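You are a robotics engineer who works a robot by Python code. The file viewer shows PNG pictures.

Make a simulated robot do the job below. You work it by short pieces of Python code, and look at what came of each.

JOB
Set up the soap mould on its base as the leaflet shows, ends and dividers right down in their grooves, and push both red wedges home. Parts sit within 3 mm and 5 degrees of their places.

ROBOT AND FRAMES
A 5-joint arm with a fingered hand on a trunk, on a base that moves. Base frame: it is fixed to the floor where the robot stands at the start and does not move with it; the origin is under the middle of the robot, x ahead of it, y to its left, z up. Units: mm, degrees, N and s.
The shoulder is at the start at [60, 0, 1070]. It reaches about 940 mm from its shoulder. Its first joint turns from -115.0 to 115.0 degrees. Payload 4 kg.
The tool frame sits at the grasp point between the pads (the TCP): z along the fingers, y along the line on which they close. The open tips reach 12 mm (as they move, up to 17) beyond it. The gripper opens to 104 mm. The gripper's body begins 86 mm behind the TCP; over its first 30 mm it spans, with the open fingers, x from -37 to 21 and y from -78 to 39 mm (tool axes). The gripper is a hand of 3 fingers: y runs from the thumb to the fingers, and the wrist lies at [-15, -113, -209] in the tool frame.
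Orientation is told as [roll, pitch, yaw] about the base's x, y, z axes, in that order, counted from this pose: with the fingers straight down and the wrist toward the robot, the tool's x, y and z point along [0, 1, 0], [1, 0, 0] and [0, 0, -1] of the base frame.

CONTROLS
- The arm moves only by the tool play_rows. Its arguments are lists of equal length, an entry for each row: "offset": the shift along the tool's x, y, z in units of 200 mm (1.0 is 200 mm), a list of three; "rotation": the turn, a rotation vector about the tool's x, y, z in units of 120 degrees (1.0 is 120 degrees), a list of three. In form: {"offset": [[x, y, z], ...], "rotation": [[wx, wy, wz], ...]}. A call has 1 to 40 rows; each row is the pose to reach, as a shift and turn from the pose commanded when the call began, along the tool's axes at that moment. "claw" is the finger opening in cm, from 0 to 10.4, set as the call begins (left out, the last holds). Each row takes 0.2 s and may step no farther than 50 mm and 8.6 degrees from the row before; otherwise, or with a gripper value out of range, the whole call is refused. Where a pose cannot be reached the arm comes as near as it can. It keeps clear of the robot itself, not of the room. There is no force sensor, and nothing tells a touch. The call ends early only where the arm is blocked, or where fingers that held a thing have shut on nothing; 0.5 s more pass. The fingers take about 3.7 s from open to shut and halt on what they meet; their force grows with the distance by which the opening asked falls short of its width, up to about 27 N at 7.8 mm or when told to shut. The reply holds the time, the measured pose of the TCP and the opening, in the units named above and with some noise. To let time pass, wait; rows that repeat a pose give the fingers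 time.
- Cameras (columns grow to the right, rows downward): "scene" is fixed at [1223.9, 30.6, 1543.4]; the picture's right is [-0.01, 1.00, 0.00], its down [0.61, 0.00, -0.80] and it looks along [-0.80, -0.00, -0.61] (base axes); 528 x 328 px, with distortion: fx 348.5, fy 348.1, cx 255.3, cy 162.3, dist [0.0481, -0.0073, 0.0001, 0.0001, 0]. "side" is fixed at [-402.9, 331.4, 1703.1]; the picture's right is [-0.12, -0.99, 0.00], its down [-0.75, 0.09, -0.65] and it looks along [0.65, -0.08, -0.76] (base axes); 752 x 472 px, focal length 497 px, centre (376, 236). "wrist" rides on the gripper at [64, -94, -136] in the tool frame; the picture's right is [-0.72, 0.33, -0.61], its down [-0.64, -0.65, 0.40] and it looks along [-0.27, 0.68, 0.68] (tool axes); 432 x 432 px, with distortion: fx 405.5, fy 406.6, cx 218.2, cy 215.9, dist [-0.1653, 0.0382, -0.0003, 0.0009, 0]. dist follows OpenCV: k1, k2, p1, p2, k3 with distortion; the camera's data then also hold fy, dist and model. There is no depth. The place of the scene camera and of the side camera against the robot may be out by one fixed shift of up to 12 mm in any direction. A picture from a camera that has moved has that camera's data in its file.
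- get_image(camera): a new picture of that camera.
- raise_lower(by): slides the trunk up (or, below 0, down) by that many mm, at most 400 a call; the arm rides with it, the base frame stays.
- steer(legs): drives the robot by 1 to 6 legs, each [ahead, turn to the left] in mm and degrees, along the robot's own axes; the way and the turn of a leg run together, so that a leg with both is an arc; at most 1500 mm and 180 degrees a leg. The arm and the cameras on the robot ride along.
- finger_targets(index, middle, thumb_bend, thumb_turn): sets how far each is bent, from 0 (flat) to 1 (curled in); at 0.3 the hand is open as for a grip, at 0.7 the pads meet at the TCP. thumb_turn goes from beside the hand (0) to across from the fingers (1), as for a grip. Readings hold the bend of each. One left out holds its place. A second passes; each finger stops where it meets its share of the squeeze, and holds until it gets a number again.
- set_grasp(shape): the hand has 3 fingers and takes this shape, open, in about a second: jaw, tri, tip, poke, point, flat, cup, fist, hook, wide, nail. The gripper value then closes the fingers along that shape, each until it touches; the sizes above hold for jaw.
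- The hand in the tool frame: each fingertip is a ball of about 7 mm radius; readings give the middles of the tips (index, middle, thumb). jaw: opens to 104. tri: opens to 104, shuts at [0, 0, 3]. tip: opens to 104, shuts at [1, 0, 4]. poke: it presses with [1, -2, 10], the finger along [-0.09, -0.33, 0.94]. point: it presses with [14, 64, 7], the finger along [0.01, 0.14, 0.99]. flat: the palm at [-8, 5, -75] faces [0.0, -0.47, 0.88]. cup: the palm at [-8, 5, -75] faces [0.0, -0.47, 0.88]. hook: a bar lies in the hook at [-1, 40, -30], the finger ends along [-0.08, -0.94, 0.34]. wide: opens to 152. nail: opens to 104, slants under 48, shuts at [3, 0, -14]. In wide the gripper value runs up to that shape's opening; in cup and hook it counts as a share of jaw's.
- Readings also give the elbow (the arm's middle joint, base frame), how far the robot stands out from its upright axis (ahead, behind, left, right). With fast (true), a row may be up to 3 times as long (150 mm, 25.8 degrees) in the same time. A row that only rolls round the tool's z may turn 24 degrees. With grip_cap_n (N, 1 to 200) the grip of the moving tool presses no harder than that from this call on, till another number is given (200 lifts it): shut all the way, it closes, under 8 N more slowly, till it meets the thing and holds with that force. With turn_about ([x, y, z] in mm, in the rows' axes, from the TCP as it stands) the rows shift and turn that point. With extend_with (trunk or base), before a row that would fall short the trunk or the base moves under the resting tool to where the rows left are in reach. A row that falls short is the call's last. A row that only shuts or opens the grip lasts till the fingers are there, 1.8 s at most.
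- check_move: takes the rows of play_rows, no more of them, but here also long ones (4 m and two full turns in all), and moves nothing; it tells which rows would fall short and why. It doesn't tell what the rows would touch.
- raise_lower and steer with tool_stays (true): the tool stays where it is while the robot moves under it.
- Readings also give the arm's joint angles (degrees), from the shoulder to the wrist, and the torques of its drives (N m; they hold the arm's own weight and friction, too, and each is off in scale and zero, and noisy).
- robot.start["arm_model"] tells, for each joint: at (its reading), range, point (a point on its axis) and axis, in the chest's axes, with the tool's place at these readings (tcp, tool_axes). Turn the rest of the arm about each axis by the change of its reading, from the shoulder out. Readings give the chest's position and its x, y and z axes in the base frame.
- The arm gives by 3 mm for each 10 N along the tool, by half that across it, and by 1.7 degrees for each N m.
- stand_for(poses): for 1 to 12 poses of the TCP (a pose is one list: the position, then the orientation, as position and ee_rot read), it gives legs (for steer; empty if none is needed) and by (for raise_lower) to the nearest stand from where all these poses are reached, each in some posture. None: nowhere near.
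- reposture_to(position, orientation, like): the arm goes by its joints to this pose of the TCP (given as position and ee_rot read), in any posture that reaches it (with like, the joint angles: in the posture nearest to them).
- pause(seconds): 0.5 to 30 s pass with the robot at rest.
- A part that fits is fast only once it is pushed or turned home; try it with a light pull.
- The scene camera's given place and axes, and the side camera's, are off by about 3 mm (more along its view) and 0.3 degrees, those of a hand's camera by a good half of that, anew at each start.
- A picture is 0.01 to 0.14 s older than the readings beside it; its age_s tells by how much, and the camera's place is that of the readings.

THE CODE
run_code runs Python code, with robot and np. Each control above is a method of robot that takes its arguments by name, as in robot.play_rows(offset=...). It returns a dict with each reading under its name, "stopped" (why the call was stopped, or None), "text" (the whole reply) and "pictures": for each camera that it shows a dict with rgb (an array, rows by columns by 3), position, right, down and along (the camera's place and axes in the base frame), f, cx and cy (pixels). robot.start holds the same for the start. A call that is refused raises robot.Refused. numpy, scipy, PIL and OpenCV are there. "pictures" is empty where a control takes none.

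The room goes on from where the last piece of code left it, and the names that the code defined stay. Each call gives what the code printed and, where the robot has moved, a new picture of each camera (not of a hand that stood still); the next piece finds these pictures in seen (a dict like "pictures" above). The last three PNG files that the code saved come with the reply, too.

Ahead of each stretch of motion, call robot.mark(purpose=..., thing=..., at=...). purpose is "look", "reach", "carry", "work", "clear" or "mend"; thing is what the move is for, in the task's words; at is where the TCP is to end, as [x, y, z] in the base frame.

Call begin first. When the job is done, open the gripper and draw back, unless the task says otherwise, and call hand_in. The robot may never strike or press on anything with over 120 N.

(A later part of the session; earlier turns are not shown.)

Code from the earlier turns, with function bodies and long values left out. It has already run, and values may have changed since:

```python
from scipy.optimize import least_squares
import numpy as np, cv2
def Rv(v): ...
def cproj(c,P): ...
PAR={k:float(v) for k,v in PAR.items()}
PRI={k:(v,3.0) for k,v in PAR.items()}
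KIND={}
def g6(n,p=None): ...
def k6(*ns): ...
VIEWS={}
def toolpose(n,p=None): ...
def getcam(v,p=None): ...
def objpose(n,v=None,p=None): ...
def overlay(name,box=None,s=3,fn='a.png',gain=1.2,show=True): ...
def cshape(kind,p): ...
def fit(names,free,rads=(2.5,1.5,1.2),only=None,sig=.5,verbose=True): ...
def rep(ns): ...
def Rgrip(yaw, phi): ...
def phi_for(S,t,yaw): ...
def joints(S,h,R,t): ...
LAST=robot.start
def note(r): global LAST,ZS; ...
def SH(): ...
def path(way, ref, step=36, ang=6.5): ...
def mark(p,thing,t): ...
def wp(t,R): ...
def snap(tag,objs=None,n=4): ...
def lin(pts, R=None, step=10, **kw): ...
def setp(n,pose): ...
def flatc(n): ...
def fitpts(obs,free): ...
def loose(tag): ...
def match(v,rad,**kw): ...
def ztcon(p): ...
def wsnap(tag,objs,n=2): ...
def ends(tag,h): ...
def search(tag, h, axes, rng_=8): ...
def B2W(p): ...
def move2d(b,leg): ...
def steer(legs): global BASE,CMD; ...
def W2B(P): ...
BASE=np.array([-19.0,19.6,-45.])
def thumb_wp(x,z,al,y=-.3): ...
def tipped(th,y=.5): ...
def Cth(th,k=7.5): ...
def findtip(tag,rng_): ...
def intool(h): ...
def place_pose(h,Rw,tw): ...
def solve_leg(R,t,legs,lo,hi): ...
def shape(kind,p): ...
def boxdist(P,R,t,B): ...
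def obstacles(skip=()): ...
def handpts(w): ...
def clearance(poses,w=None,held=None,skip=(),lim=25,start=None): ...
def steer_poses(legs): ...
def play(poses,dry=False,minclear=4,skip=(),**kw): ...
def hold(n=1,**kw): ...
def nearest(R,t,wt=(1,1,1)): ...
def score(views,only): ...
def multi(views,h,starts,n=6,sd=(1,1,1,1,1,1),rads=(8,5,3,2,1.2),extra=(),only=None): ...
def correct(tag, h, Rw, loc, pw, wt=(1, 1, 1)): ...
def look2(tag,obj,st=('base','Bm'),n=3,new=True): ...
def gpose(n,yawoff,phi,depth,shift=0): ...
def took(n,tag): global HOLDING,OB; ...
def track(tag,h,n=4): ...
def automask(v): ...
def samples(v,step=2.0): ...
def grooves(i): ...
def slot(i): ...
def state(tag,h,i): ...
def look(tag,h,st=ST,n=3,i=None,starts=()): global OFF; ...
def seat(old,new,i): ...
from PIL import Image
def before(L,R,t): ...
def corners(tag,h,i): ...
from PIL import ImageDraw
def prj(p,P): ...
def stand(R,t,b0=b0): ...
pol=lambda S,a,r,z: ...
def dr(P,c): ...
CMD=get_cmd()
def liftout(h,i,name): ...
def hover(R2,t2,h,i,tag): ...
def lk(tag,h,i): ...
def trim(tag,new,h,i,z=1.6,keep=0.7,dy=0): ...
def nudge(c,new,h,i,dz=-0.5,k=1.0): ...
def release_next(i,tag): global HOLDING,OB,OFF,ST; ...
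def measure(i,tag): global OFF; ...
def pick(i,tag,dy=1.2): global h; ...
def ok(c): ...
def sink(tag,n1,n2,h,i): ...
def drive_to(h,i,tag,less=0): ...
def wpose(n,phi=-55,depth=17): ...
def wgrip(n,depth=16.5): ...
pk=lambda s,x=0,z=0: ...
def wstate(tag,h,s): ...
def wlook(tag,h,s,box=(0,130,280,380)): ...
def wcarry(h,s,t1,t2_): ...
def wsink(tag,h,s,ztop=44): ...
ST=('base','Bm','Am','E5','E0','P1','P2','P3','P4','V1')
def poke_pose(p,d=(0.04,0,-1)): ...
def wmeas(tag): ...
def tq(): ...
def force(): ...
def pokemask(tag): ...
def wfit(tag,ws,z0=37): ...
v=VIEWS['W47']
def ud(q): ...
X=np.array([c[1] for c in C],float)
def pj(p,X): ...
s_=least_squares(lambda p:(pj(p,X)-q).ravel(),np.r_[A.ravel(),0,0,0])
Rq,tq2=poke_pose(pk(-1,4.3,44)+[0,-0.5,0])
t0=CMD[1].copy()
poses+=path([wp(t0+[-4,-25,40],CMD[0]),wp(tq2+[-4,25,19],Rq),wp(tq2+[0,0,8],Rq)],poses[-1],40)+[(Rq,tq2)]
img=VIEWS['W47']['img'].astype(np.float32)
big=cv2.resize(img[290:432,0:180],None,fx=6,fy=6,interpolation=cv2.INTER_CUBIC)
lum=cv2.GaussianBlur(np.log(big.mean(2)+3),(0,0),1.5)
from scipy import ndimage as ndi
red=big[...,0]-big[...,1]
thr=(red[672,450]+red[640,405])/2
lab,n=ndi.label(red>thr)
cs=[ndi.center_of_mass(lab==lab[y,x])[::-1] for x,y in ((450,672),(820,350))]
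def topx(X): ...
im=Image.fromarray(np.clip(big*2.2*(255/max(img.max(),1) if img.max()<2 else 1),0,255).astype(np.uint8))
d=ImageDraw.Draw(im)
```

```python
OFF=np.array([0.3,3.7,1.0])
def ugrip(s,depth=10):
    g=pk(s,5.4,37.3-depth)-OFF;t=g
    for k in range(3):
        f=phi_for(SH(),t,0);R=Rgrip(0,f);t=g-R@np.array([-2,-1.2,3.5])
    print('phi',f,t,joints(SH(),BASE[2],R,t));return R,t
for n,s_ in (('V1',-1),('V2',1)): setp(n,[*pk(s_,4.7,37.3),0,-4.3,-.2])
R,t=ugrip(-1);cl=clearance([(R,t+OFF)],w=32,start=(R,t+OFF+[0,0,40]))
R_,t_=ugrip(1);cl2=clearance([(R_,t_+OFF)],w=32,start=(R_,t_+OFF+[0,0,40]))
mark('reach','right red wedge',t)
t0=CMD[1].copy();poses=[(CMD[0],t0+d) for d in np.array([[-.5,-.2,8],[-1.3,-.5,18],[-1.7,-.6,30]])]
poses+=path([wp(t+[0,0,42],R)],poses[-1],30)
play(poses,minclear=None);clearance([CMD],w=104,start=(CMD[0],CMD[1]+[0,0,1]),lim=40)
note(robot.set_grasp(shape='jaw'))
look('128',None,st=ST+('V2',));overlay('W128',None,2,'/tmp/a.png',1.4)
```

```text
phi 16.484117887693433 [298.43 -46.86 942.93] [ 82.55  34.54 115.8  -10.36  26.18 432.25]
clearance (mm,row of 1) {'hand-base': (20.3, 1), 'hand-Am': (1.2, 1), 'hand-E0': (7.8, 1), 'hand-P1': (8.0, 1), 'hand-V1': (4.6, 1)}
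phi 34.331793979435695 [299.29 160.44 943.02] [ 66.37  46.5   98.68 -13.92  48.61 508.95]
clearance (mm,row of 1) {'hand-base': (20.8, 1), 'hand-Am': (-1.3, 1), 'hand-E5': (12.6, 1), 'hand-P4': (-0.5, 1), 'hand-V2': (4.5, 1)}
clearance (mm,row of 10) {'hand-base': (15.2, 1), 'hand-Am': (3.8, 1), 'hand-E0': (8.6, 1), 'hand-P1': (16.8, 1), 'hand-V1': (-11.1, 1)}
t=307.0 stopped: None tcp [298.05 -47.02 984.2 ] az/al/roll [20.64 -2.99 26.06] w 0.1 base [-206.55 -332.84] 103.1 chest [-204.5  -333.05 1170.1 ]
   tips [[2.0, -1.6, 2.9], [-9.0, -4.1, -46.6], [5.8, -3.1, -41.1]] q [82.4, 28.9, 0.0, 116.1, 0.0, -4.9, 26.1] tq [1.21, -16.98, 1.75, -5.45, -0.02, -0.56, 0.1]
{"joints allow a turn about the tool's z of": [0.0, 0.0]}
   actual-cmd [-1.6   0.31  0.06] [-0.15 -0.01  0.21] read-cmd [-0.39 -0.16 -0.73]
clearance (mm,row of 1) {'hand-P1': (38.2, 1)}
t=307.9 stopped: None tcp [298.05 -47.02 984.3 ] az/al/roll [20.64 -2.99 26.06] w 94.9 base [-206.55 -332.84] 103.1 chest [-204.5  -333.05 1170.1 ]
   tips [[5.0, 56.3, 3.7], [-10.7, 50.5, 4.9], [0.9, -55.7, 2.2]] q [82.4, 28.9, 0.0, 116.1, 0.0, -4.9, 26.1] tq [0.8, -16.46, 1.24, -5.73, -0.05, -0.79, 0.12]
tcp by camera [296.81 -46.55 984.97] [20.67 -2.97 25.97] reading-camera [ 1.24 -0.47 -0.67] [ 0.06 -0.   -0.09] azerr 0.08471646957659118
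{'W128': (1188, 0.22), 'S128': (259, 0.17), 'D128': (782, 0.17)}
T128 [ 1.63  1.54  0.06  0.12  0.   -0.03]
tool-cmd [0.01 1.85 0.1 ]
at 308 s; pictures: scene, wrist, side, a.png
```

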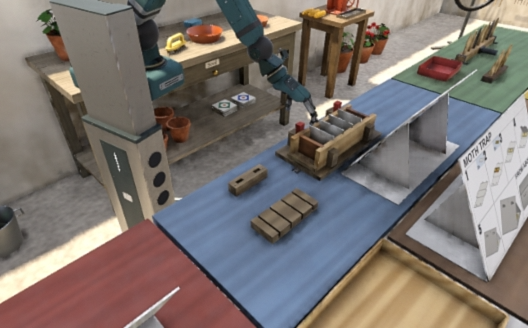

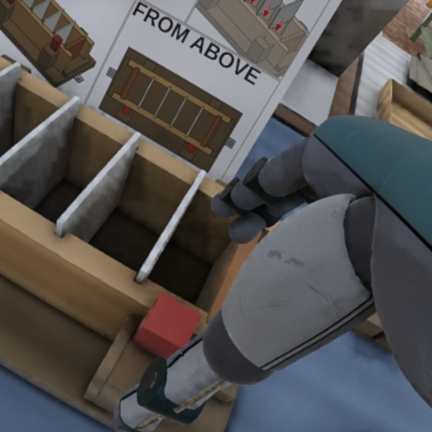

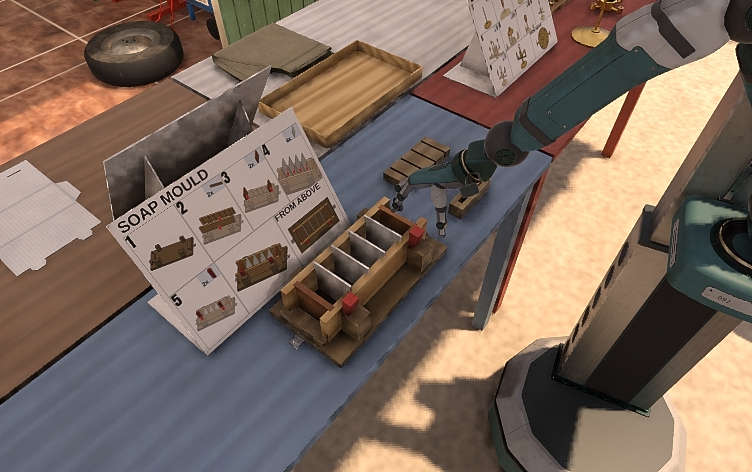

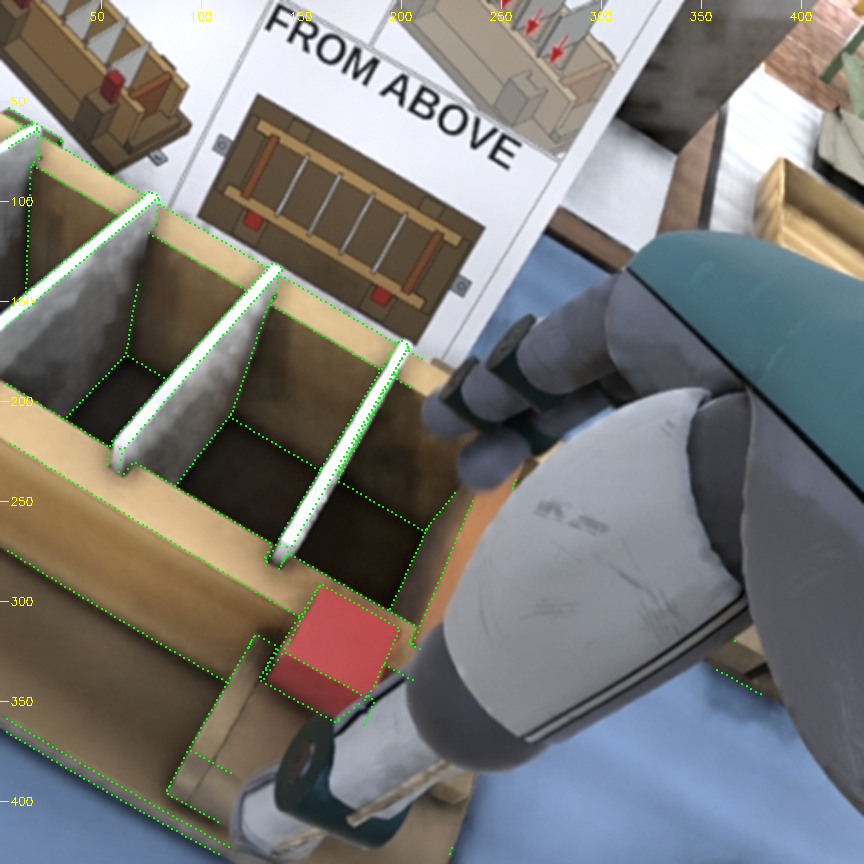

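```python
OFF=np.array([0,2.6,0.4]);R,t=ugrip(-1,8.3)
t0=CMD[1].copy();play([(R,t+[0,0,z]) for z in (38,36,34,32,30,28,25,22,18)],minclear=None,claw=3.1,grip_cap_n=4)
assert LAST['grip_width']<45
lin([t+[0,0,8],t],step=10,minclear=None)
hold(claw=0.0,grip_cap_n=4)
if LAST['grip_width']>21: hold(claw=0.0)
def vz(tag,n,s_):
    look(tag,None,st=('base','Am','Bm'));print('tq',LAST['joint torques'],'tcp z',toolpose('T'+tag)[1][2])
    return VIEWS['W'+tag]['img']
vz('129','V1',-1);overlay('W129',(60,200,280,400),4,'/tmp/a.png',1.6)
mark('work','right red wedge',t+[0,0,4])
lin([CMD[1]+[-.3,0,4.5]],step=1.6,minclear=None)
vz('130','V1',-1);overlay('W130',(60,200,280,400),4,'/tmp/b.png',1.6);overlay('D130',(380,190,470,290),9,'/tmp/c.png',1.3)
```

```text
phi 16.563335965940393 [298.73 -45.77 945.23] [ 82.46  34.25 115.71 -10.01  26.3  432.64]
clearance (mm,row of 9) {'hand-Am': (20.4, 9), 'hand-E0': (22.5, 9), 'hand-P1': (19.1, 9), 'hand-V1': (8.3, 9)}
t=310.2 stopped: None tcp [298.19 -47.02 963.7 ] az/al/roll [20.99 -2.93 26.26] w 31.0 base [-206.55 -332.84] 103.1 chest [-204.57 -333.12 1170.1 ]
   tips [[5.9, 22.7, 4.5], [-11.3, 23.1, 2.6], [-0.3, -22.9, 3.6]] q [82.3, 31.7, 0.0, 115.9, 0.0, -7.6, 26.2] tq [0.95, -16.74, 1.61, -5.16, 0.0, -0.93, 0.1]
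{"joints allow a turn about the tool's z of": [0.0, 0.0]}
   actual-cmd [-1.04  1.29  0.73] [-0.07  0.09  0.18] read-cmd [-0.55 -1.26  0.47]
clearance (mm,row of 2) {'hand-base': (21.6, 2), 'hand-Am': (2.4, 2), 'hand-E0': (6.7, 2), 'hand-P1': (10.7, 2), 'hand-V1': (4.0, 1)}
t=311.0 stopped: None tcp [297.62 -47.45 947.7 ] az/al/roll [20.99 -2.93 26.26] w 31.1 base [-206.55 -332.84] 103.1 chest [-204.5  -333.05 1170.1 ]
   tips [[5.9, 22.7, 4.5], [-11.3, 23.1, 2.6], [0.2, -24.7, 2.7]] q [82.3, 34.1, 0.0, 115.8, 0.0, -9.8, 26.1] tq [0.24, -16.5, 1.38, -4.5, 0.01, -0.85, 0.15]
{"joints allow a turn about the tool's z of": [0.0, 0.0]}
   actual-cmd [-2.13  1.83  1.65] [-0.08  0.08  0.18] read-cmd [-1.11 -1.68  2.47]
t=312.1 stopped: None tcp [297.83 -47.38 947.2 ] az/al/roll [20.99 -2.93 26.26] w 19.5 base [-206.55 -332.84] 103.1 chest [-204.42 -332.98 1170.1 ]
   tips [[6.1, 15.2, 3.9], [-10.8, 15.9, 2.3], [0.1, -16.3, 3.0]] q [82.3, 34.2, 0.0, 115.7, 0.0, -9.9, 26.1] tq [0.89, -17.26, 1.03, -4.09, 0.01, -0.81, 0.12]
{"joints allow a turn about the tool's z of": [0.0, 0.0]}
   actual-cmd [-1.97  1.83  1.17] [-0.07  0.07  0.17] read-cmd [-0.9  -1.61  1.97]
tcp by camera [296.76 -43.93 946.4 ] [20.84 -2.96 26.23] reading-camera [ 1.07 -3.44  0.8 ] [0.01 0.03 0.13] azerr 0.16692406385789127
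{'W129': (852, 0.17), 'S129': (239, 0.17), 'D129': (682, 0.17)}
T129 [ 2.48 -0.25 -0.16  0.16  0.02  0.12]
tool-cmd [0.51 1.58 1.01]
tq [0.89, -17.26, 1.03, -4.09, 0.01, -0.81, 0.12] tcp z 946.2397848941765
clearance (mm,row of 3) {'hand-base': (22.2, 1), 'hand-Am': (3.9, 1), 'hand-E0': (7.9, 1), 'hand-P1': (10.9, 1), 'hand-V1': (-1.3, 3)}
t=312.9 stopped: None tcp [298.61 -45.61 950.3 ] az/al/roll [20.99 -2.93 26.26] w 18.5 base [-206.55 -332.84] 103.1 chest [-204.42 -332.98 1170.1 ]
   tips [[6.1, 15.2, 3.9], [-10.8, 15.9, 2.3], [0.1, -16.3, 3.0]] q [82.3, 33.7, 0.0, 115.8, 0.0, -9.5, 26.2] tq [0.71, -16.85, 1.4, -4.88, -0.01, -0.63, 0.16]
{"joints allow a turn about the tool's z of": [0.0, 0.0]}
   actual-cmd [-1.48  2.    0.44] [0.01 0.07 0.11] read-cmd [0.18 0.16 0.57]
tcp by camera [296.96 -43.76 950.17] [20.87 -2.99 26.35] reading-camera [ 1.65 -1.85  0.13] [-0.07  0.03  0.19] azerr 0.14156237223926382
{'W130': (834, 0.16), 'S130': (233, 0.16), 'D130': (676, 0.17)}
T130 [ 1.98  0.08 -0.81  0.12  0.03  0.18]
tool-cmd [ 0.5   2.08 -0.37]
tq [0.71, -16.85, 1.4, -4.88, -0.01, -0.63, 0.16] tcp z 949.362817454925
at 313 s; pictures: scene, wrist, side, a.png, b.png, c.png
```

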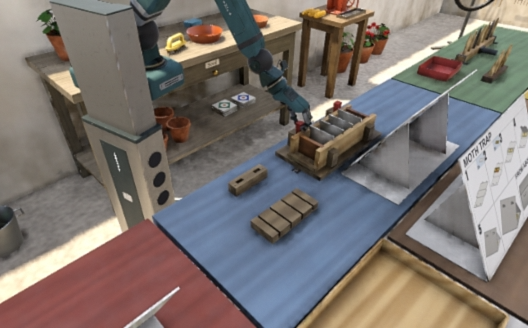

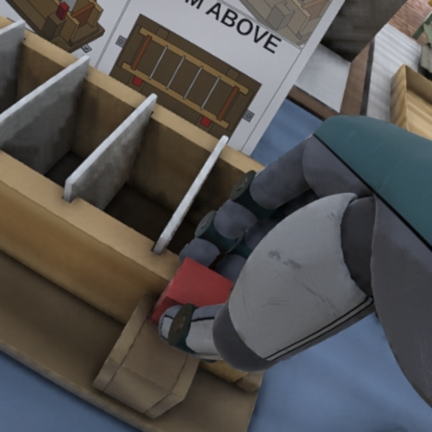

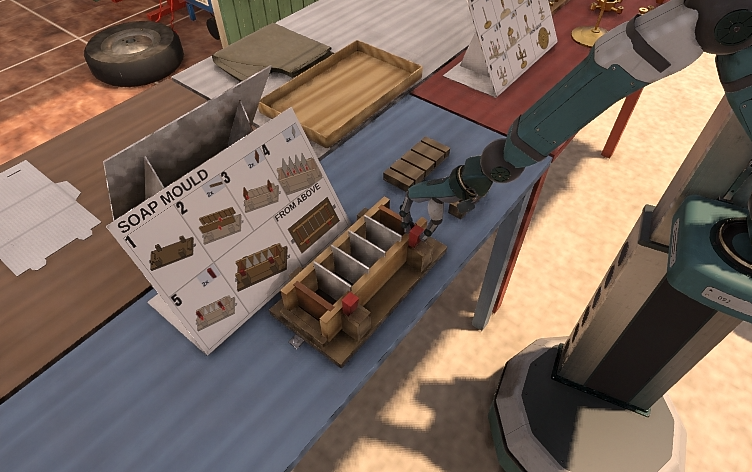

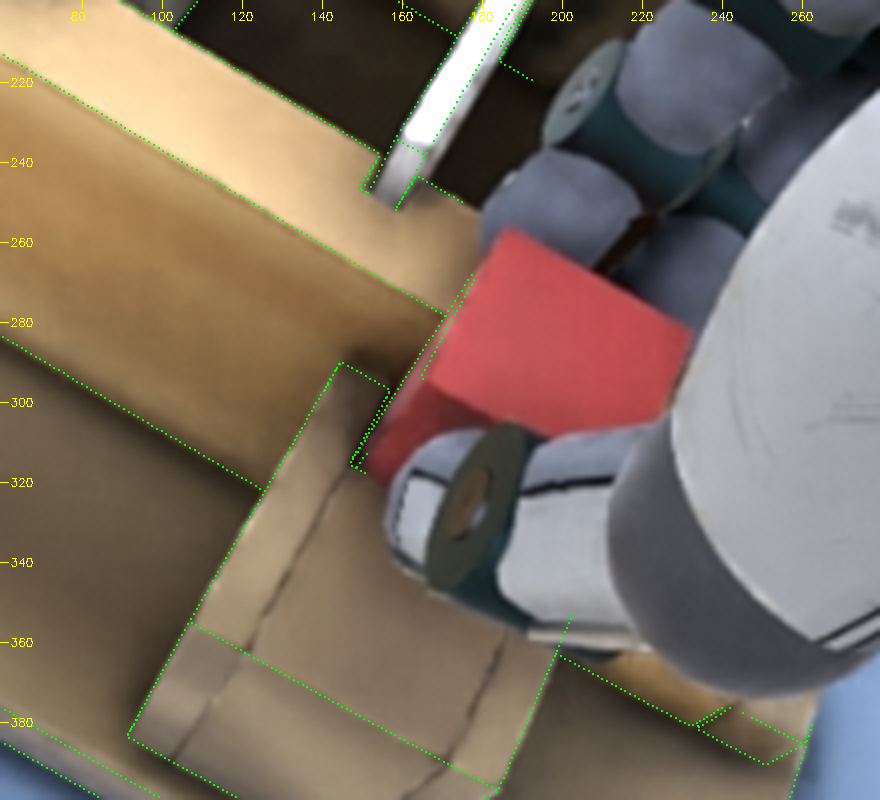

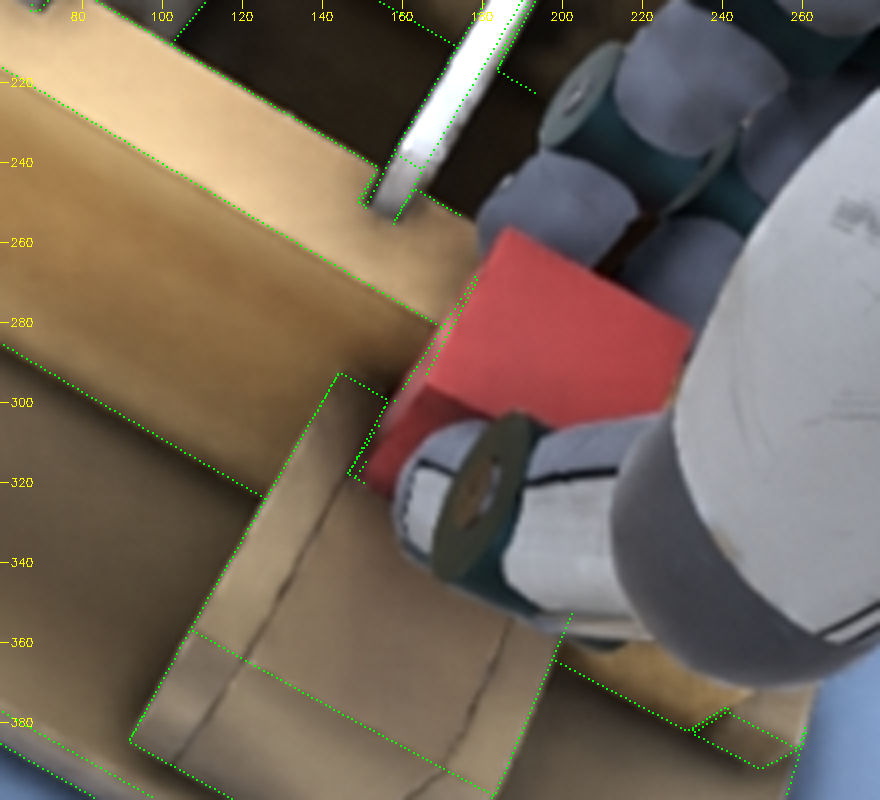

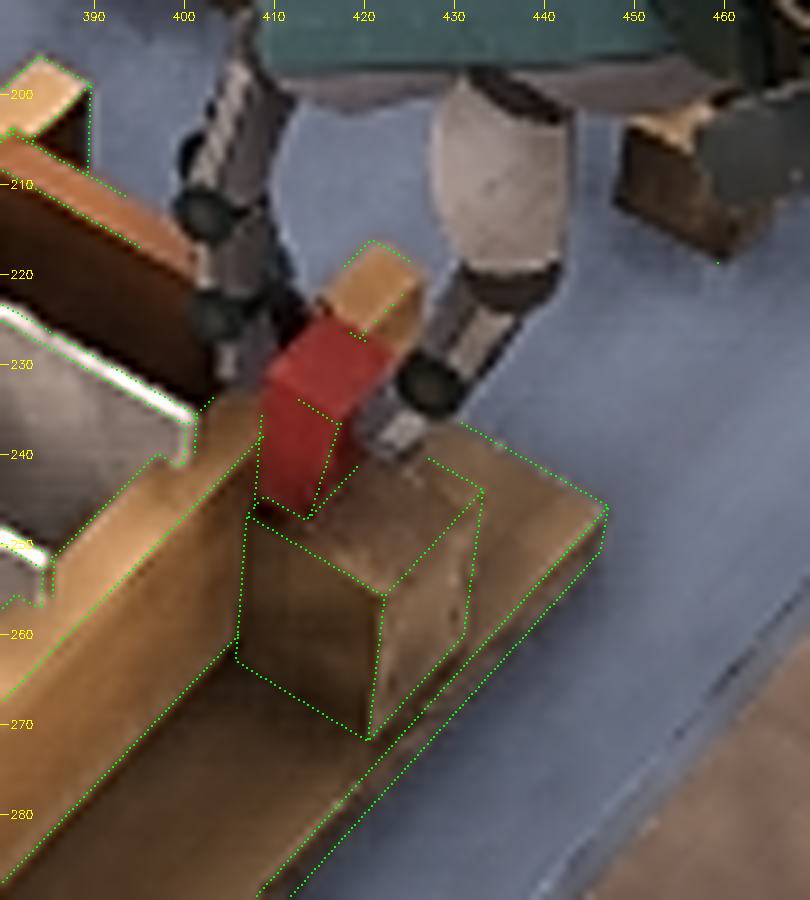

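```python
Rl_,tl_=objpose('leaf')
def rect(view,y0,y1,z0,z1,sc=10):
    v=VIEWS[view];c=getcam(v);Y,Z=np.meshgrid(np.arange(y1,y0,-1/sc),np.arange(z1,z0,-1/sc))
    P=np.stack([0*Y,Y,Z],-1).reshape(-1,3)@Rl_.T+tl_;q=cproj(c,P).reshape(*Y.shape,2).astype(np.float32)
    return cv2.remap(v['img'].astype(np.float32),q[...,0],q[...,1],cv2.INTER_CUBIC)
A=rect('W128',-215,-60,0,130,8);B=rect('W47',-70,90,0,130,8)
Image.fromarray(np.clip(A*1.7,0,255).astype(np.uint8)).save('/tmp/a.png');Image.fromarray(np.clip(B*1.9,0,255).astype(np.uint8)).save('/tmp/b.png')
# which views see the finished picture largest
for nm,pt in (('oblique',[0,10,65]),('above',[0,-138,55])):
    out=[]
    for k,v in VIEWS.items():
        if v['cam']!='cW': continue
        try: c=getcam(v)
        except Exception: continue
        P=np.array([pt,np.add(pt,[0,10,0]),np.add(pt,[0,0,10])],float)@Rl_.T+tl_
        if ((P[0]-c['p'])@c['R'].T)[2]<50: continue
        q=cproj(c,P)
        if 30<q[0,0]<400 and 30<q[0,1]<400 and (v.get('mask2') is None or not v['mask2'][int(q[0,1]),int(q[0,0])]): out.append((round(abs(np.linalg.det(q[1:]-q[0]))**.5/10,2),k,q[0].round()))
    print(nm,sorted(out,key=lambda x:-x[0])[:14])
```

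```text
oblique [(np.float64(1.66), 'W20', array([92., 35.])), (np.float64(1.59), 'W19', array([86., 53.])), (np.float64(1.58), 'W22', array([ 35., 115.])), (np.float64(1.53), 'W21', array([71., 77.])), (np.float64(1.43), 'W16', array([100.,  74.])), (np.float64(1.29), 'W47', array([ 76., 389.])), (np.float64(1.21), 'W101', array([208., 366.])), (np.float64(1.19), 'W100', array([165., 359.])), (np.float64(1.17), 'W99', array([132., 354.])), (np.float64(1.16), 'W97', array([125., 354.])), (np.float64(1.16), 'W98', array([124., 353.])), (np.float64(1.15), 'W96', array([133., 346.])), (np.float64(1.1), 'W102', array([158., 352.])), (np.float64(1.09), 'W120', array([127., 399.]))]
above [(np.float64(1.65), 'W23', array([229., 268.])), (np.float64(1.55), 'W18', array([306., 167.])), (np.float64(1.53), 'W20', array([275., 190.])), (np.float64(1.51), 'W17', array([301., 173.])), (np.float64(1.48), 'W22', array([219., 254.])), (np.float64(1.46), 'W19', array([262., 200.])), (np.float64(1.44), 'W21', array([247., 215.])), (np.float64(1.36), 'W84a', array([130., 372.])), (np.float64(1.31), 'W16', array([256., 210.])), (np.float64(1.31), 'W87', array([ 49., 397.])), (np.float64(1.3), 'W79', array([ 84., 397.])), (np.float64(1.3), 'W80', array([ 86., 397.])), (np.float64(1.21), 'W78', array([ 75., 357.])), (np.float64(1.2), 'W33', array([284., 130.]))]
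at 313 s; pictures: a.png, b.png
```

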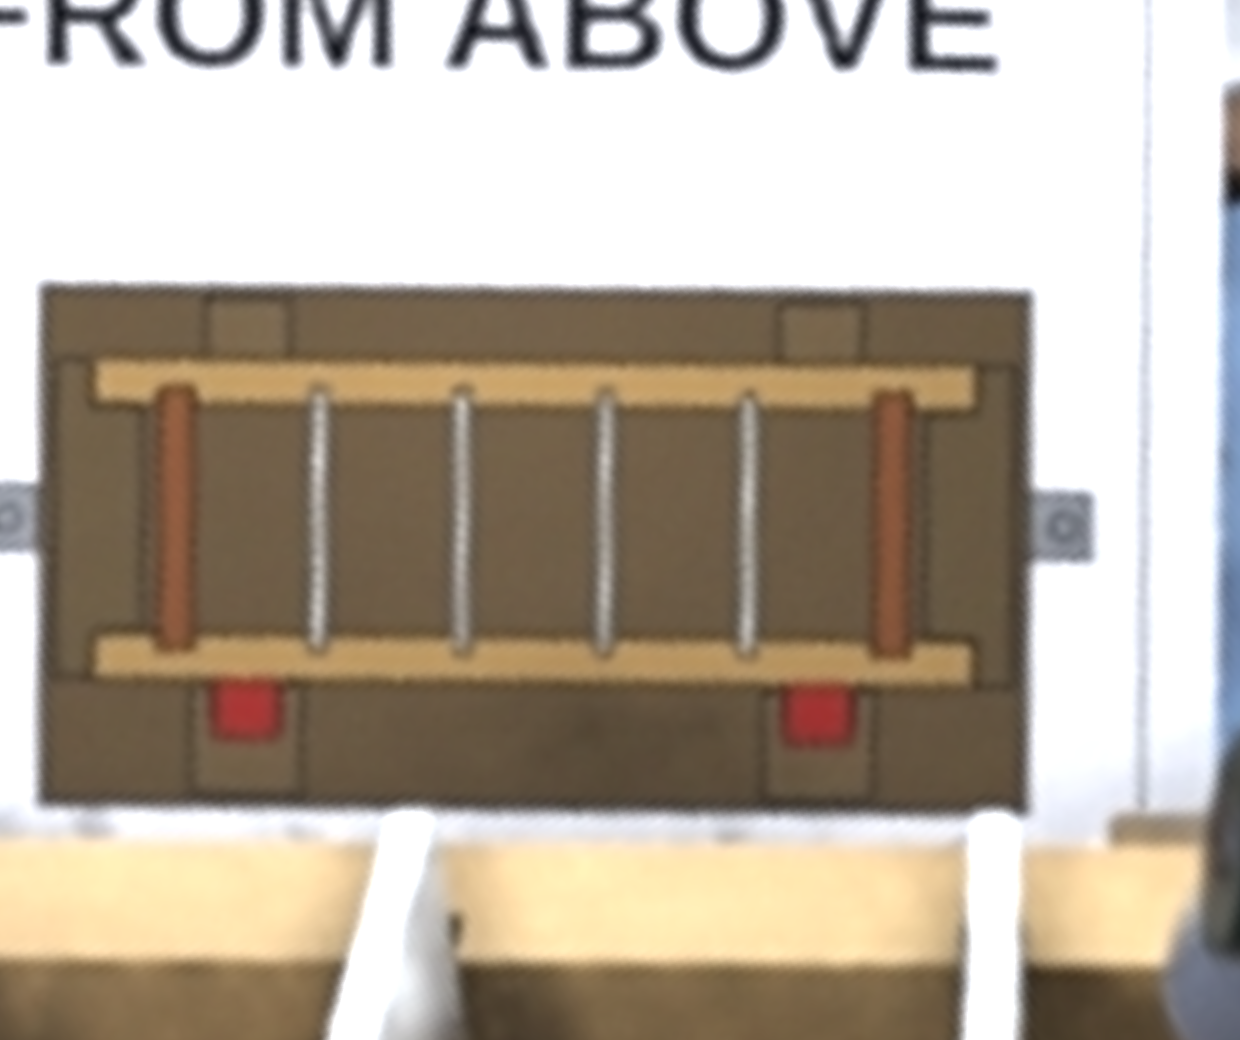

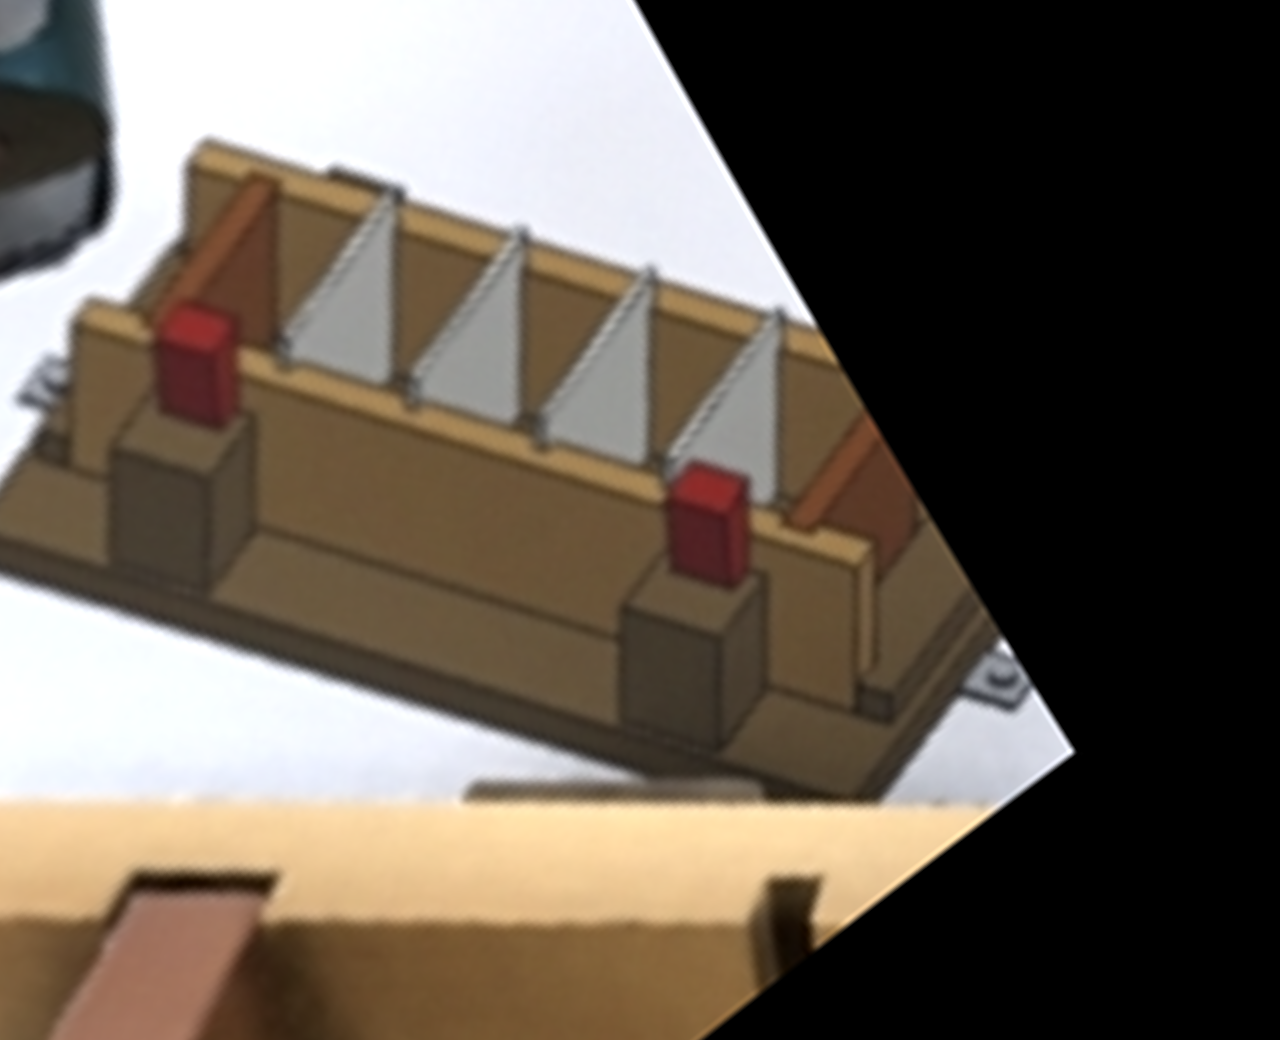

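```python
def cen(I,x,y,w,hh,f):
    s=f(I[y-hh:y+hh,x-w:x+w]);m=s>(s.max()*.5+np.percentile(s,60)*.5);lab,n=ndi.label(m);m=lab==lab[hh,w];cy,cx=ndi.center_of_mass(m);return np.array([x-w+cx,y-hh+cy])
def strip(I,xs,yf,hh=16):
    P=[]
    for x in xs:
        y=int(yf(x));s=I[y-hh:y+hh+1,x-2:x+3,0].mean(1);w=np.clip(s-(s.max()*.6+s.min()*.4),0,None);P.append((x,y-hh+(w*np.arange(len(w))).sum()/w.sum()))
    P=np.array(P);c=np.polyfit(P[:,0],P[:,1],1);print('  strip rms',np.std(np.polyval(c,P[:,0])-P[:,1]).round(2));return c
# top view
xs=[120,135,350,380,420,500,540,570,640,680,710,935,950]
cn=strip(A,xs,lambda x:656+x*.008,30);cf=strip(A,xs,lambda x:380+x*.008,30)
for x,y in ((246,710),(817,715)):
    s=A[y-45:y+45,x-45:x+45];m=(s[...,0]-1.6*s[...,1]);m=m>m.max()*.6;cy,cx=ndi.center_of_mass(m);X_,Y_=x-45+cx,y-45+cy
    print('dx',(Y_-np.polyval(cn,X_))/(np.polyval(cn,X_)-np.polyval(cf,X_))*100)
# oblique
cn=strip(B,[105,120,255,320,345,370,445,470,500,575,600,630,765,840,850],lambda x:312+(x-85)*.312,18);cf=strip(B,[225,240,300,315,430,460,490,560,590,620,690,720,750],lambda x:150+(x-200)*.312,18)
for x,y in ((197,327),(708,490)):
    s=B[y-45:y+45,x-50:x+50];m=(s[...,0]-1.8*s[...,1]);m=m>m.max()*.65;lab,n=ndi.label(m);cy,cx=ndi.center_of_mass(lab==lab[45,50]);X_,Y_=x-50+cx,y-45+cy
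    k=(np.polyval(cn,X_)-np.polyval(cf,X_))/100;d=np.polyval(cn,X_)-Y_;print(X_,Y_,k,d,'height over wall',[(d+dx*k)/2.03 for dx in (18.4,19)])
```

```text
strip rms 0.23
  strip rms 0.36
dx 18.905838496444456
dx 18.84250824725274
  strip rms 0.6
  strip rms 0.24
197.03428971308608 329.5899230230931 2.1410170133275863 16.03899198194631 height over wall [np.float64(27.307243855750688), np.float64(27.94005676609382)]
709.0725925925926 490.18888888888887 2.1452946221616482 15.468346365786942 height over wall [np.float64(27.064910055941514), np.float64(27.69898728416663)]
at 313 s; pictures: none, as the robot has not moved
```

```python
print(cn,cf)
im=Image.fromarray(np.clip(B*2.0,0,255).astype(np.uint8)).crop((0,110,1040,830)).resize((1560,1080),Image.LANCZOS);d=ImageDraw.Draw(im)
for c_ in (cn,cf):
    for x in range(60,900,10): y=np.polyval(c_,x);d.ellipse([x*1.5-1,(y-110)*1.5-1,x*1.5+1,(y-110)*1.5+1],fill='blue')
im.save('/tmp/a.png')
tl0=tl_.copy();tl_=tl0+[0,-17,0]
C_=np.hstack([rect(k,-70,90,20,120,5) for k in ('W19','W16')]);tl_=tl0
D_=np.hstack([rect(k,-70,90,20,120,5) for k in ('W102','W97')])
Image.fromarray(np.clip(np.vstack([C_,D_])*1.9,0,255).astype(np.uint8)).save('/tmp/b.png')
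```

```text
[  0.31 284.05] [ 0.31 70.11]
at 313 s; pictures: a.png, b.png
```

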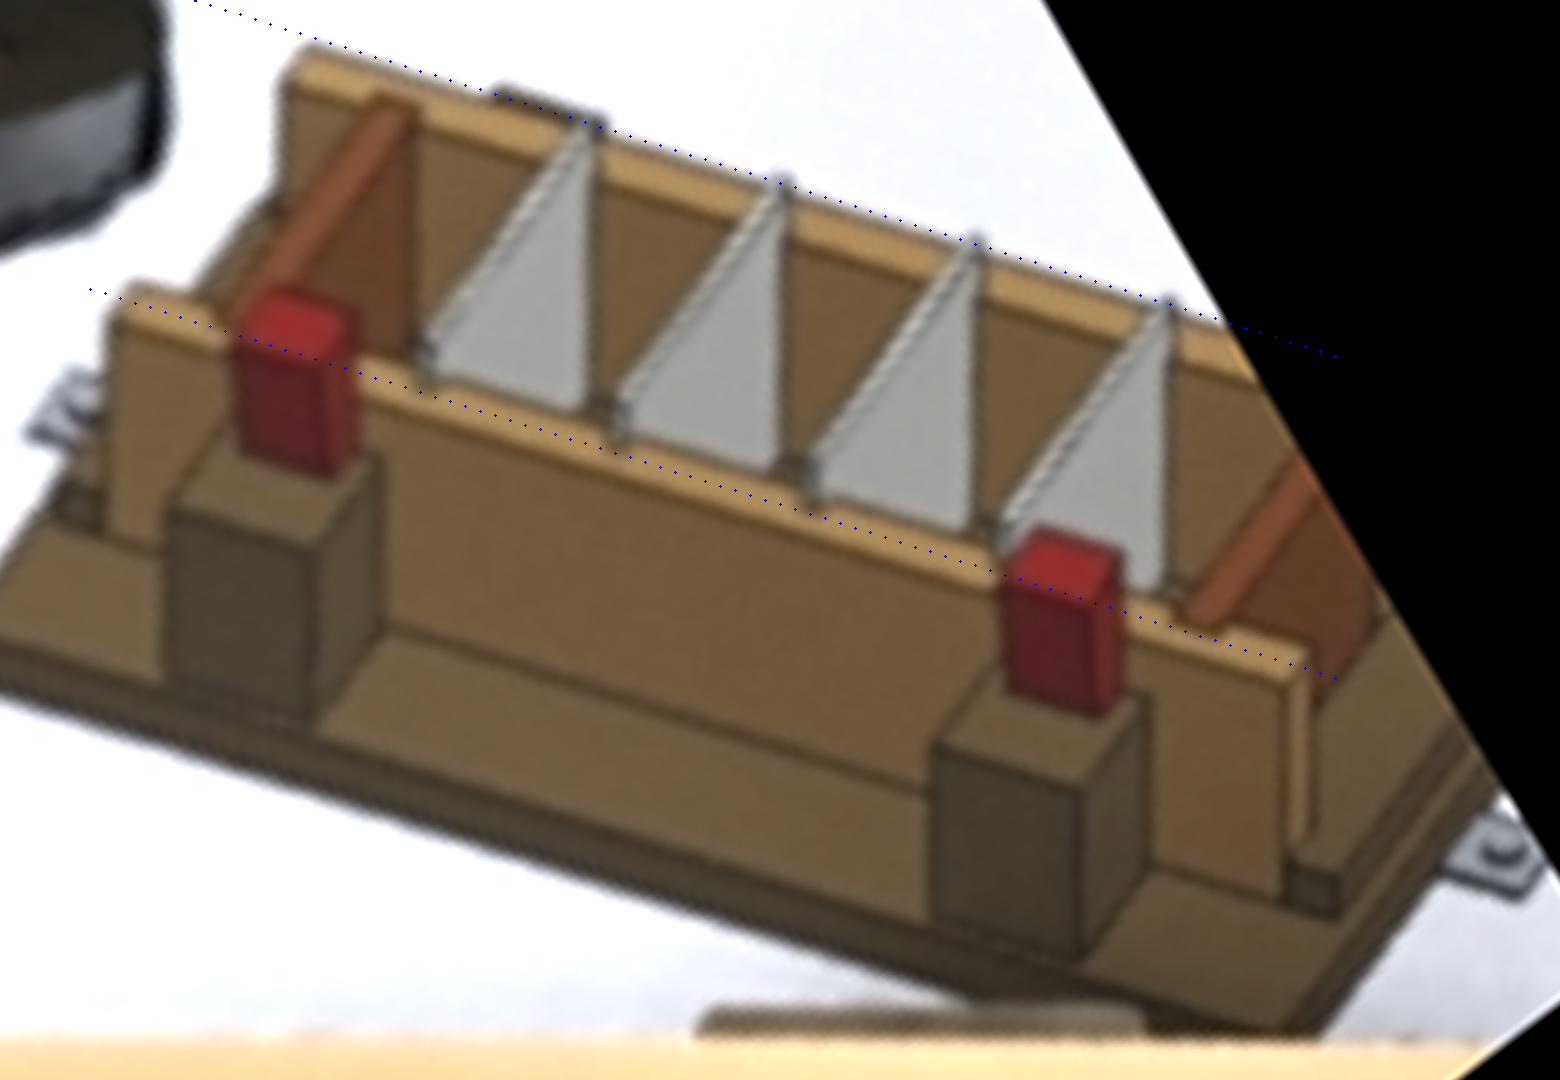

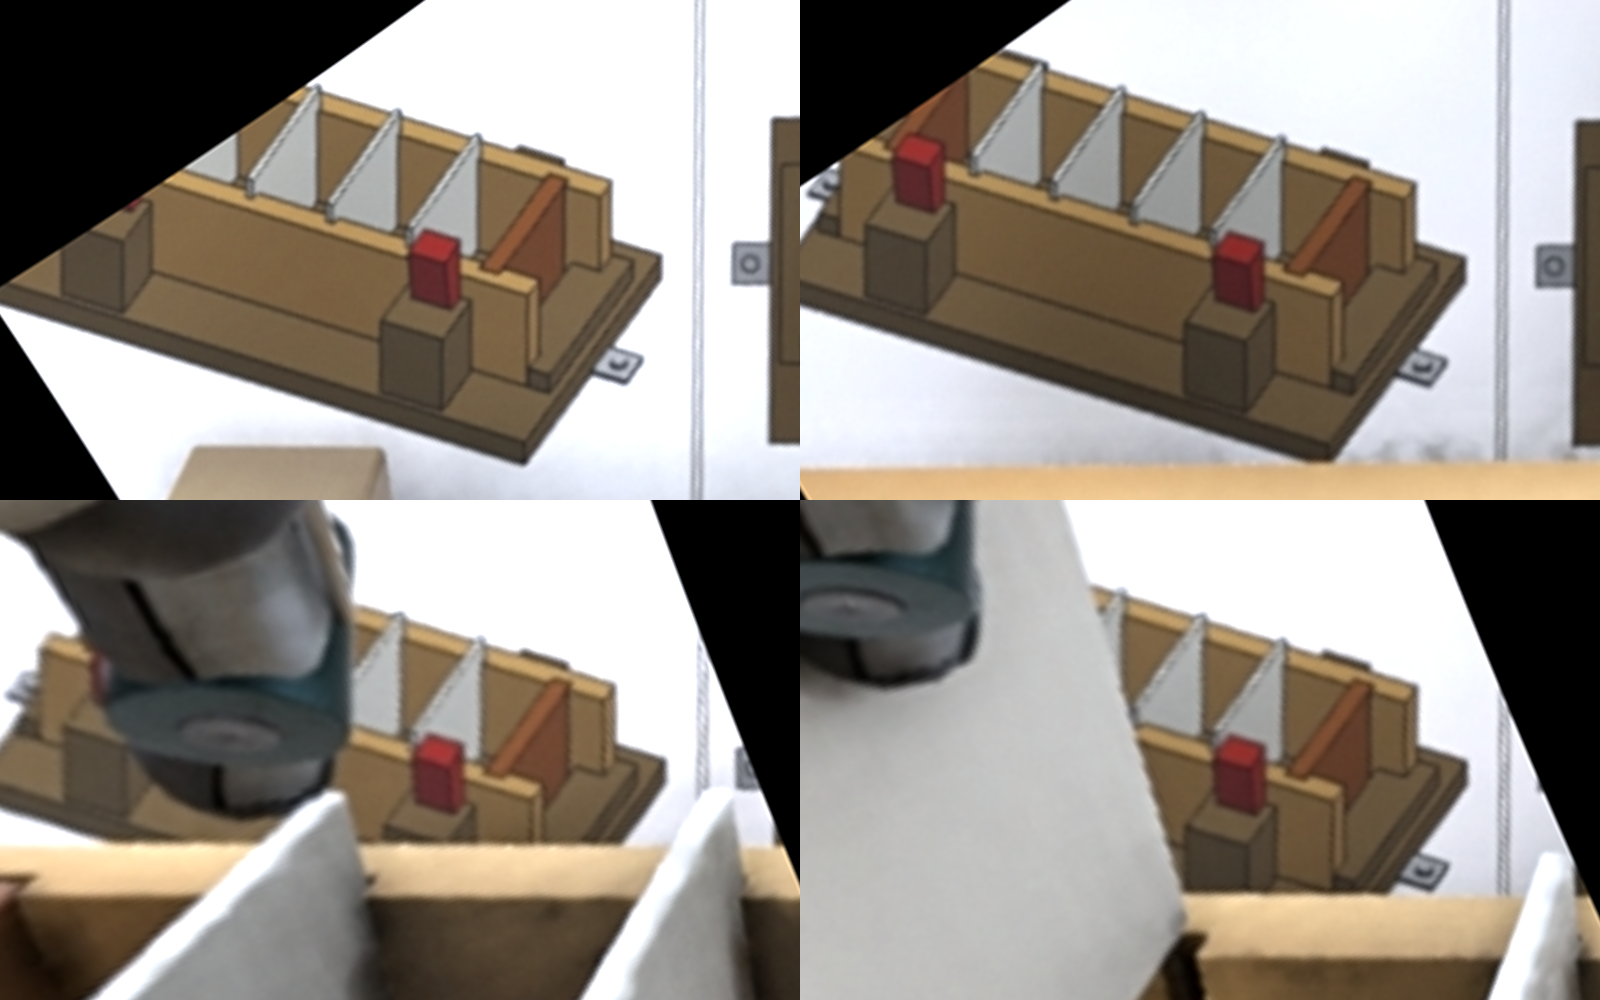

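```python
tl_=tl0+[0,-17,0];IM={k:rect(k,-70,90,20,120,5) for k in ('W19','W16','W20')};tl_=tl0
def box(lo,hi):
    P=np.array([[x,y,z] for x in (lo[0],hi[0]) for y in (lo[1],hi[1]) for z in (lo[2],hi[2])],float);return P
def faces(P): return [P[[0,1,3,2]],P[[0,1,5,4]],P[[1,3,7,5]]]   # -x, -y, +z
def model(zt,xt):
    F=[]
    def add(P,c): F.extend((f,c+str(i)) for i,f in enumerate(faces(P)))
    add(box((-106,-180,-18),(84,180,0)),'b');add(box((42,-160,0),(58,160,70)),'w')
    for y in (26,-26,-78): add(box((-47.5,y-2,0),(47.5,y+2,84)),'d')
    add(box((-48,-136.3,0),(48,-124.3,70)),'e');add(box((-41,-161,0),(41,-143,13)),'b')
    add(box((-58,-160.3,0),(-42,160.3,70)),'w')
    for y in (26,-26,-78): add(box((-47.5,y-2,70),(-30,y+2,84)),'d')
    F.append((faces(box((-48,-136.3,0),(-30,-124.3,70)))[2],'e2'))
    add(box((-100.5,-124.3,0),(-62,-84.3,55)),'b')
    W=np.array([[sx*(10.4 if z==0 else 7.2),y,z] for sx in (-1,1) for y in (-12,12) for z in (-(zt-55),0)],float)@Rv([0,-4.4,0]).T+[xt,-104.3,zt];add(W,'r')
    return F
NAMES=[c+str(i) for c in 'bwder' for i in range(3)];X0,Y0,WW,HH,SS=370,205,190,215,4
def render(p):
    ox,oy,sx,sy,sh_,zt,sig=p;a,e=np.radians([25,40]);M=np.array([[np.sin(a),-np.cos(a),0],[-np.cos(a)*np.sin(e),-np.sin(a)*np.sin(e),-np.cos(e)]]);M=np.array([[sx,0],[sh_,sy]])@M
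    ID=np.zeros((HH*SS,WW*SS),np.uint8)
    for f,c in model(zt,-68.9):
        q=((f-[-60,-104,60])@M.T+[ox-X0,oy-Y0])*SS;cv2.fillConvexPoly(ID,np.round(q*16).astype(np.int32),NAMES.index(c),shift=4)
    E=np.zeros(ID.shape,np.uint8);E[:-1]|=ID[:-1]!=ID[1:];E[:,:-1]|=ID[:,:-1]!=ID[:,1:];E=cv2.dilate(E,np.ones((7,7),np.uint8))>0
    bl=lambda m:cv2.GaussianBlur(cv2.resize(m.astype(np.float32),(WW,HH),interpolation=cv2.INTER_AREA),(0,0),sig).ravel()
    return np.array([bl((ID==i)*np.where(E,.45,1)) for i in range(15)]).T
def res(p,I):
    Bm_=render(p);y=I[Y0:Y0+HH,X0:X0+WW].reshape(-1,3);c=np.linalg.lstsq(Bm_,y,rcond=None)[0];res.im=(Bm_@c).reshape(HH,WW,3);return (Bm_@c-y).ravel()
outs=[]
for k,o in (('W19',(440,282)),('W16',(445,286)),('W20',(440,282))):
    p=np.array([*o,1.68,1.68,0,95,2.]);st=np.array([.5,.5,.01,.01,.01,.4,.2])
    for it in range(9):
        r0=res(p,IM[k]);J=np.array([(res(p+st*e_,IM[k])-res(p-st*e_,IM[k]))/2 for e_ in np.eye(7)]).T;p=p-st*np.clip(np.linalg.lstsq(J,r0,rcond=None)[0],-6,6);p[6]=max(p[6],.8)
    r0=res(p,IM[k]);print(k,p,np.std(r0));outs.append(np.vstack([IM[k][Y0:Y0+HH,X0:X0+WW],res.im]))
Image.fromarray(np.clip(np.hstack(outs)*2,0,255).astype(np.uint8)).resize((1425,1075),Image.LANCZOS).save('/tmp/a.png')
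```

```text
W19 [439.68 283.72   1.7    1.69   0.02  95.89   2.02] 4.290913
W16 [443.39 285.78   1.7    1.68   0.02  95.86   2.24] 3.5411816
W20 [439.69 284.14   1.7    1.69   0.02  95.94   1.91] 4.171842
at 313 s; pictures: a.png
```

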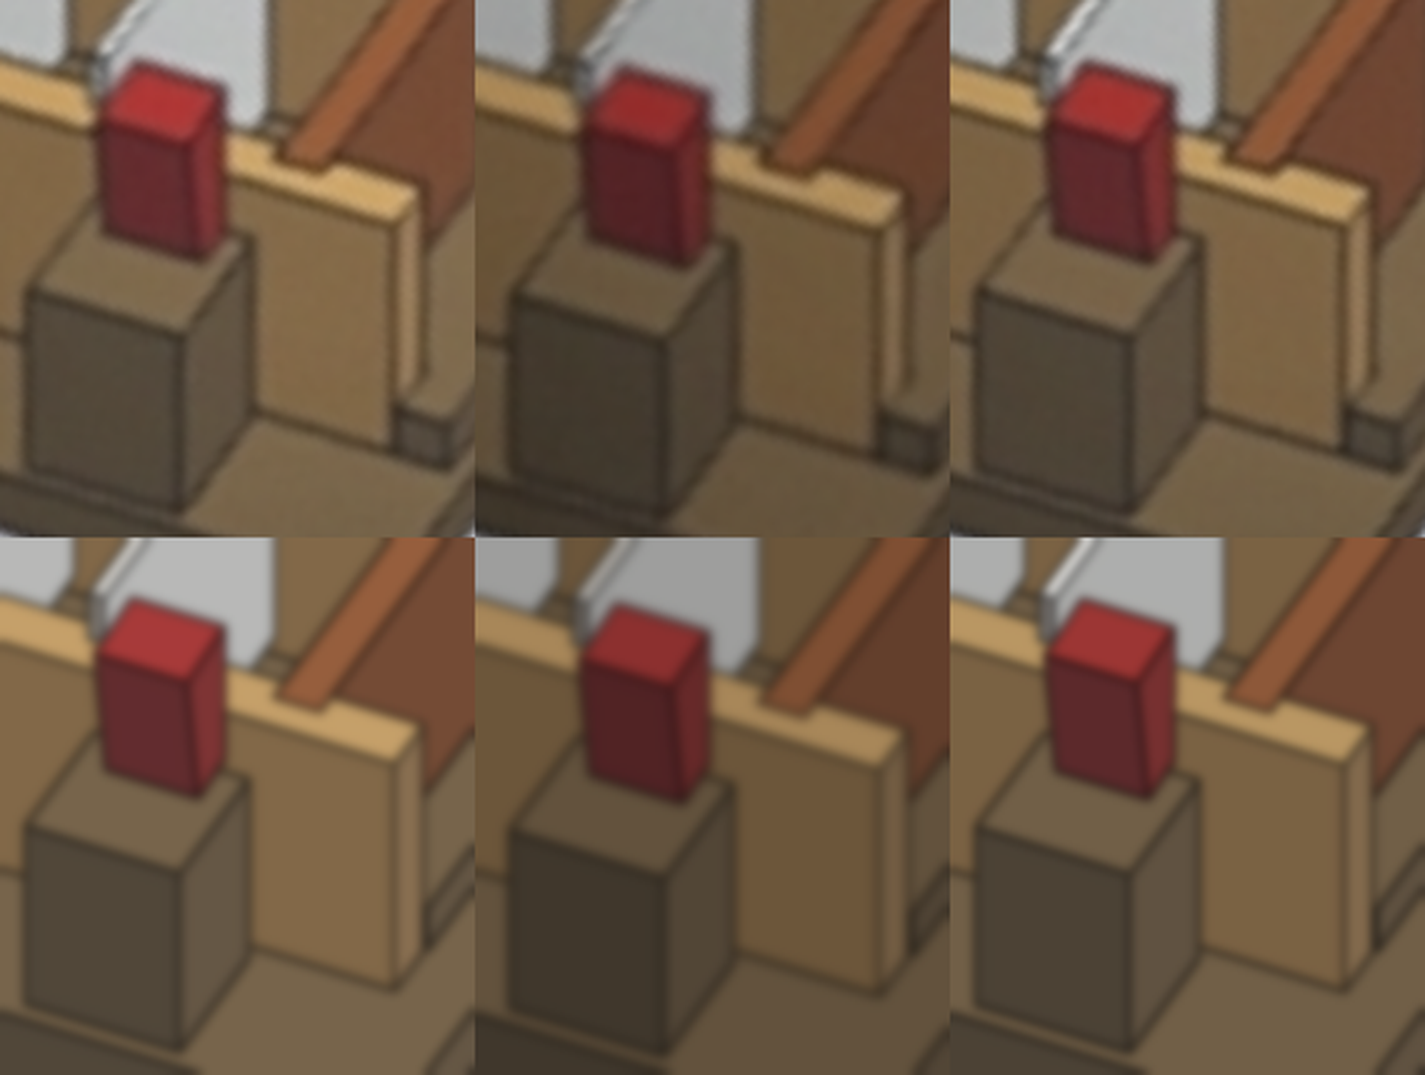

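```python
sv=dict(PAR);svp=dict(PRI)
PRI.update({'Wt':(20.8,.5),'Ww':(23.8,.5)})
for n in ('V1','V2'): PRI[n+'.z']=(950,10);PRI[n+'.x']=(PAR[n+'.x'],3)
for tg in ('123','124','125','126','127'): pokemask(tg)
setp('T123',[2.1,2.8,1.2,.1,0,.2])
tags=['123','124','125','126','127','128']
fit(['W'+t_ for t_ in tags]+['D125','D126','D127','D128','S125','S126','S128'],k6(*['T'+t_ for t_ in tags],'V1','V2')+['Am.x','Am.y','Am.c','Am.z','Wt','Ww','ch','c2'],rads=(3,2,1.5,1.2),only=['base','Am','Bm','V1','V2'])
rep(['V1','V2','Am']);print({k:round(PAR[k],2) for k in ('Wt','Ww','ch','c2')});print('over wall',[PAR[n+'.z']-PAR['Am.z']-PAR['Sh'] for n in ('V1','V2')],'over pocket',[PAR[n+'.z']-pk(1)[2] for n in ('V1','V2')])
g_=g6('V2').copy()
for tg in (['D121','D122'],['D125','D126','D127','D128']):
    PAR.update(zip(k6('V2'),g_));PAR['V2.x']-=0.45*('D121' in tg);PAR['V2.z']+=3*('D121' in tg)
    fit(tg,['V2.z','V2.y'],rads=(2,1.5,1.2),only=['V2']);rep(['V2'])
for tg in (['S121','S122'],['S125','S126','S127','S128']):
    PAR.update(zip(k6('V2'),g_));PAR['V2.x']-=0.45*('S121' in tg);PAR['V2.z']+=3*('S121' in tg)
    fit(tg,['V2.z'],rads=(2,1.5,1.2),only=['V2']);rep(['V2'])
PAR.update(zip(k6('V2'),g_))
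```

```text
Traceback (most recent call last):
  File "code9", line 141, in match
    S=samples(v);x=S[:,6:8];tg=S[:,8:10];nr=np.c_[-tg[:,1],tg[:,0]]
  File "code54", line 14, in samples
    S=_samples(v,step)
  File "code9", line 110, in samples
    E,B=shape(KIND[n],PAR);R,t=objpose(n,v);occ.append((R,t,B));G[n]=E@R.T+t
        ~~~~~^^^^^^^^^^^^^
  File "code47", line 7, in shape
    return _shape(kind,p)
TypeError: rect() missing 1 required positional argument: 'z1'
at 313 s; pictures: none, as the robot has not moved
```

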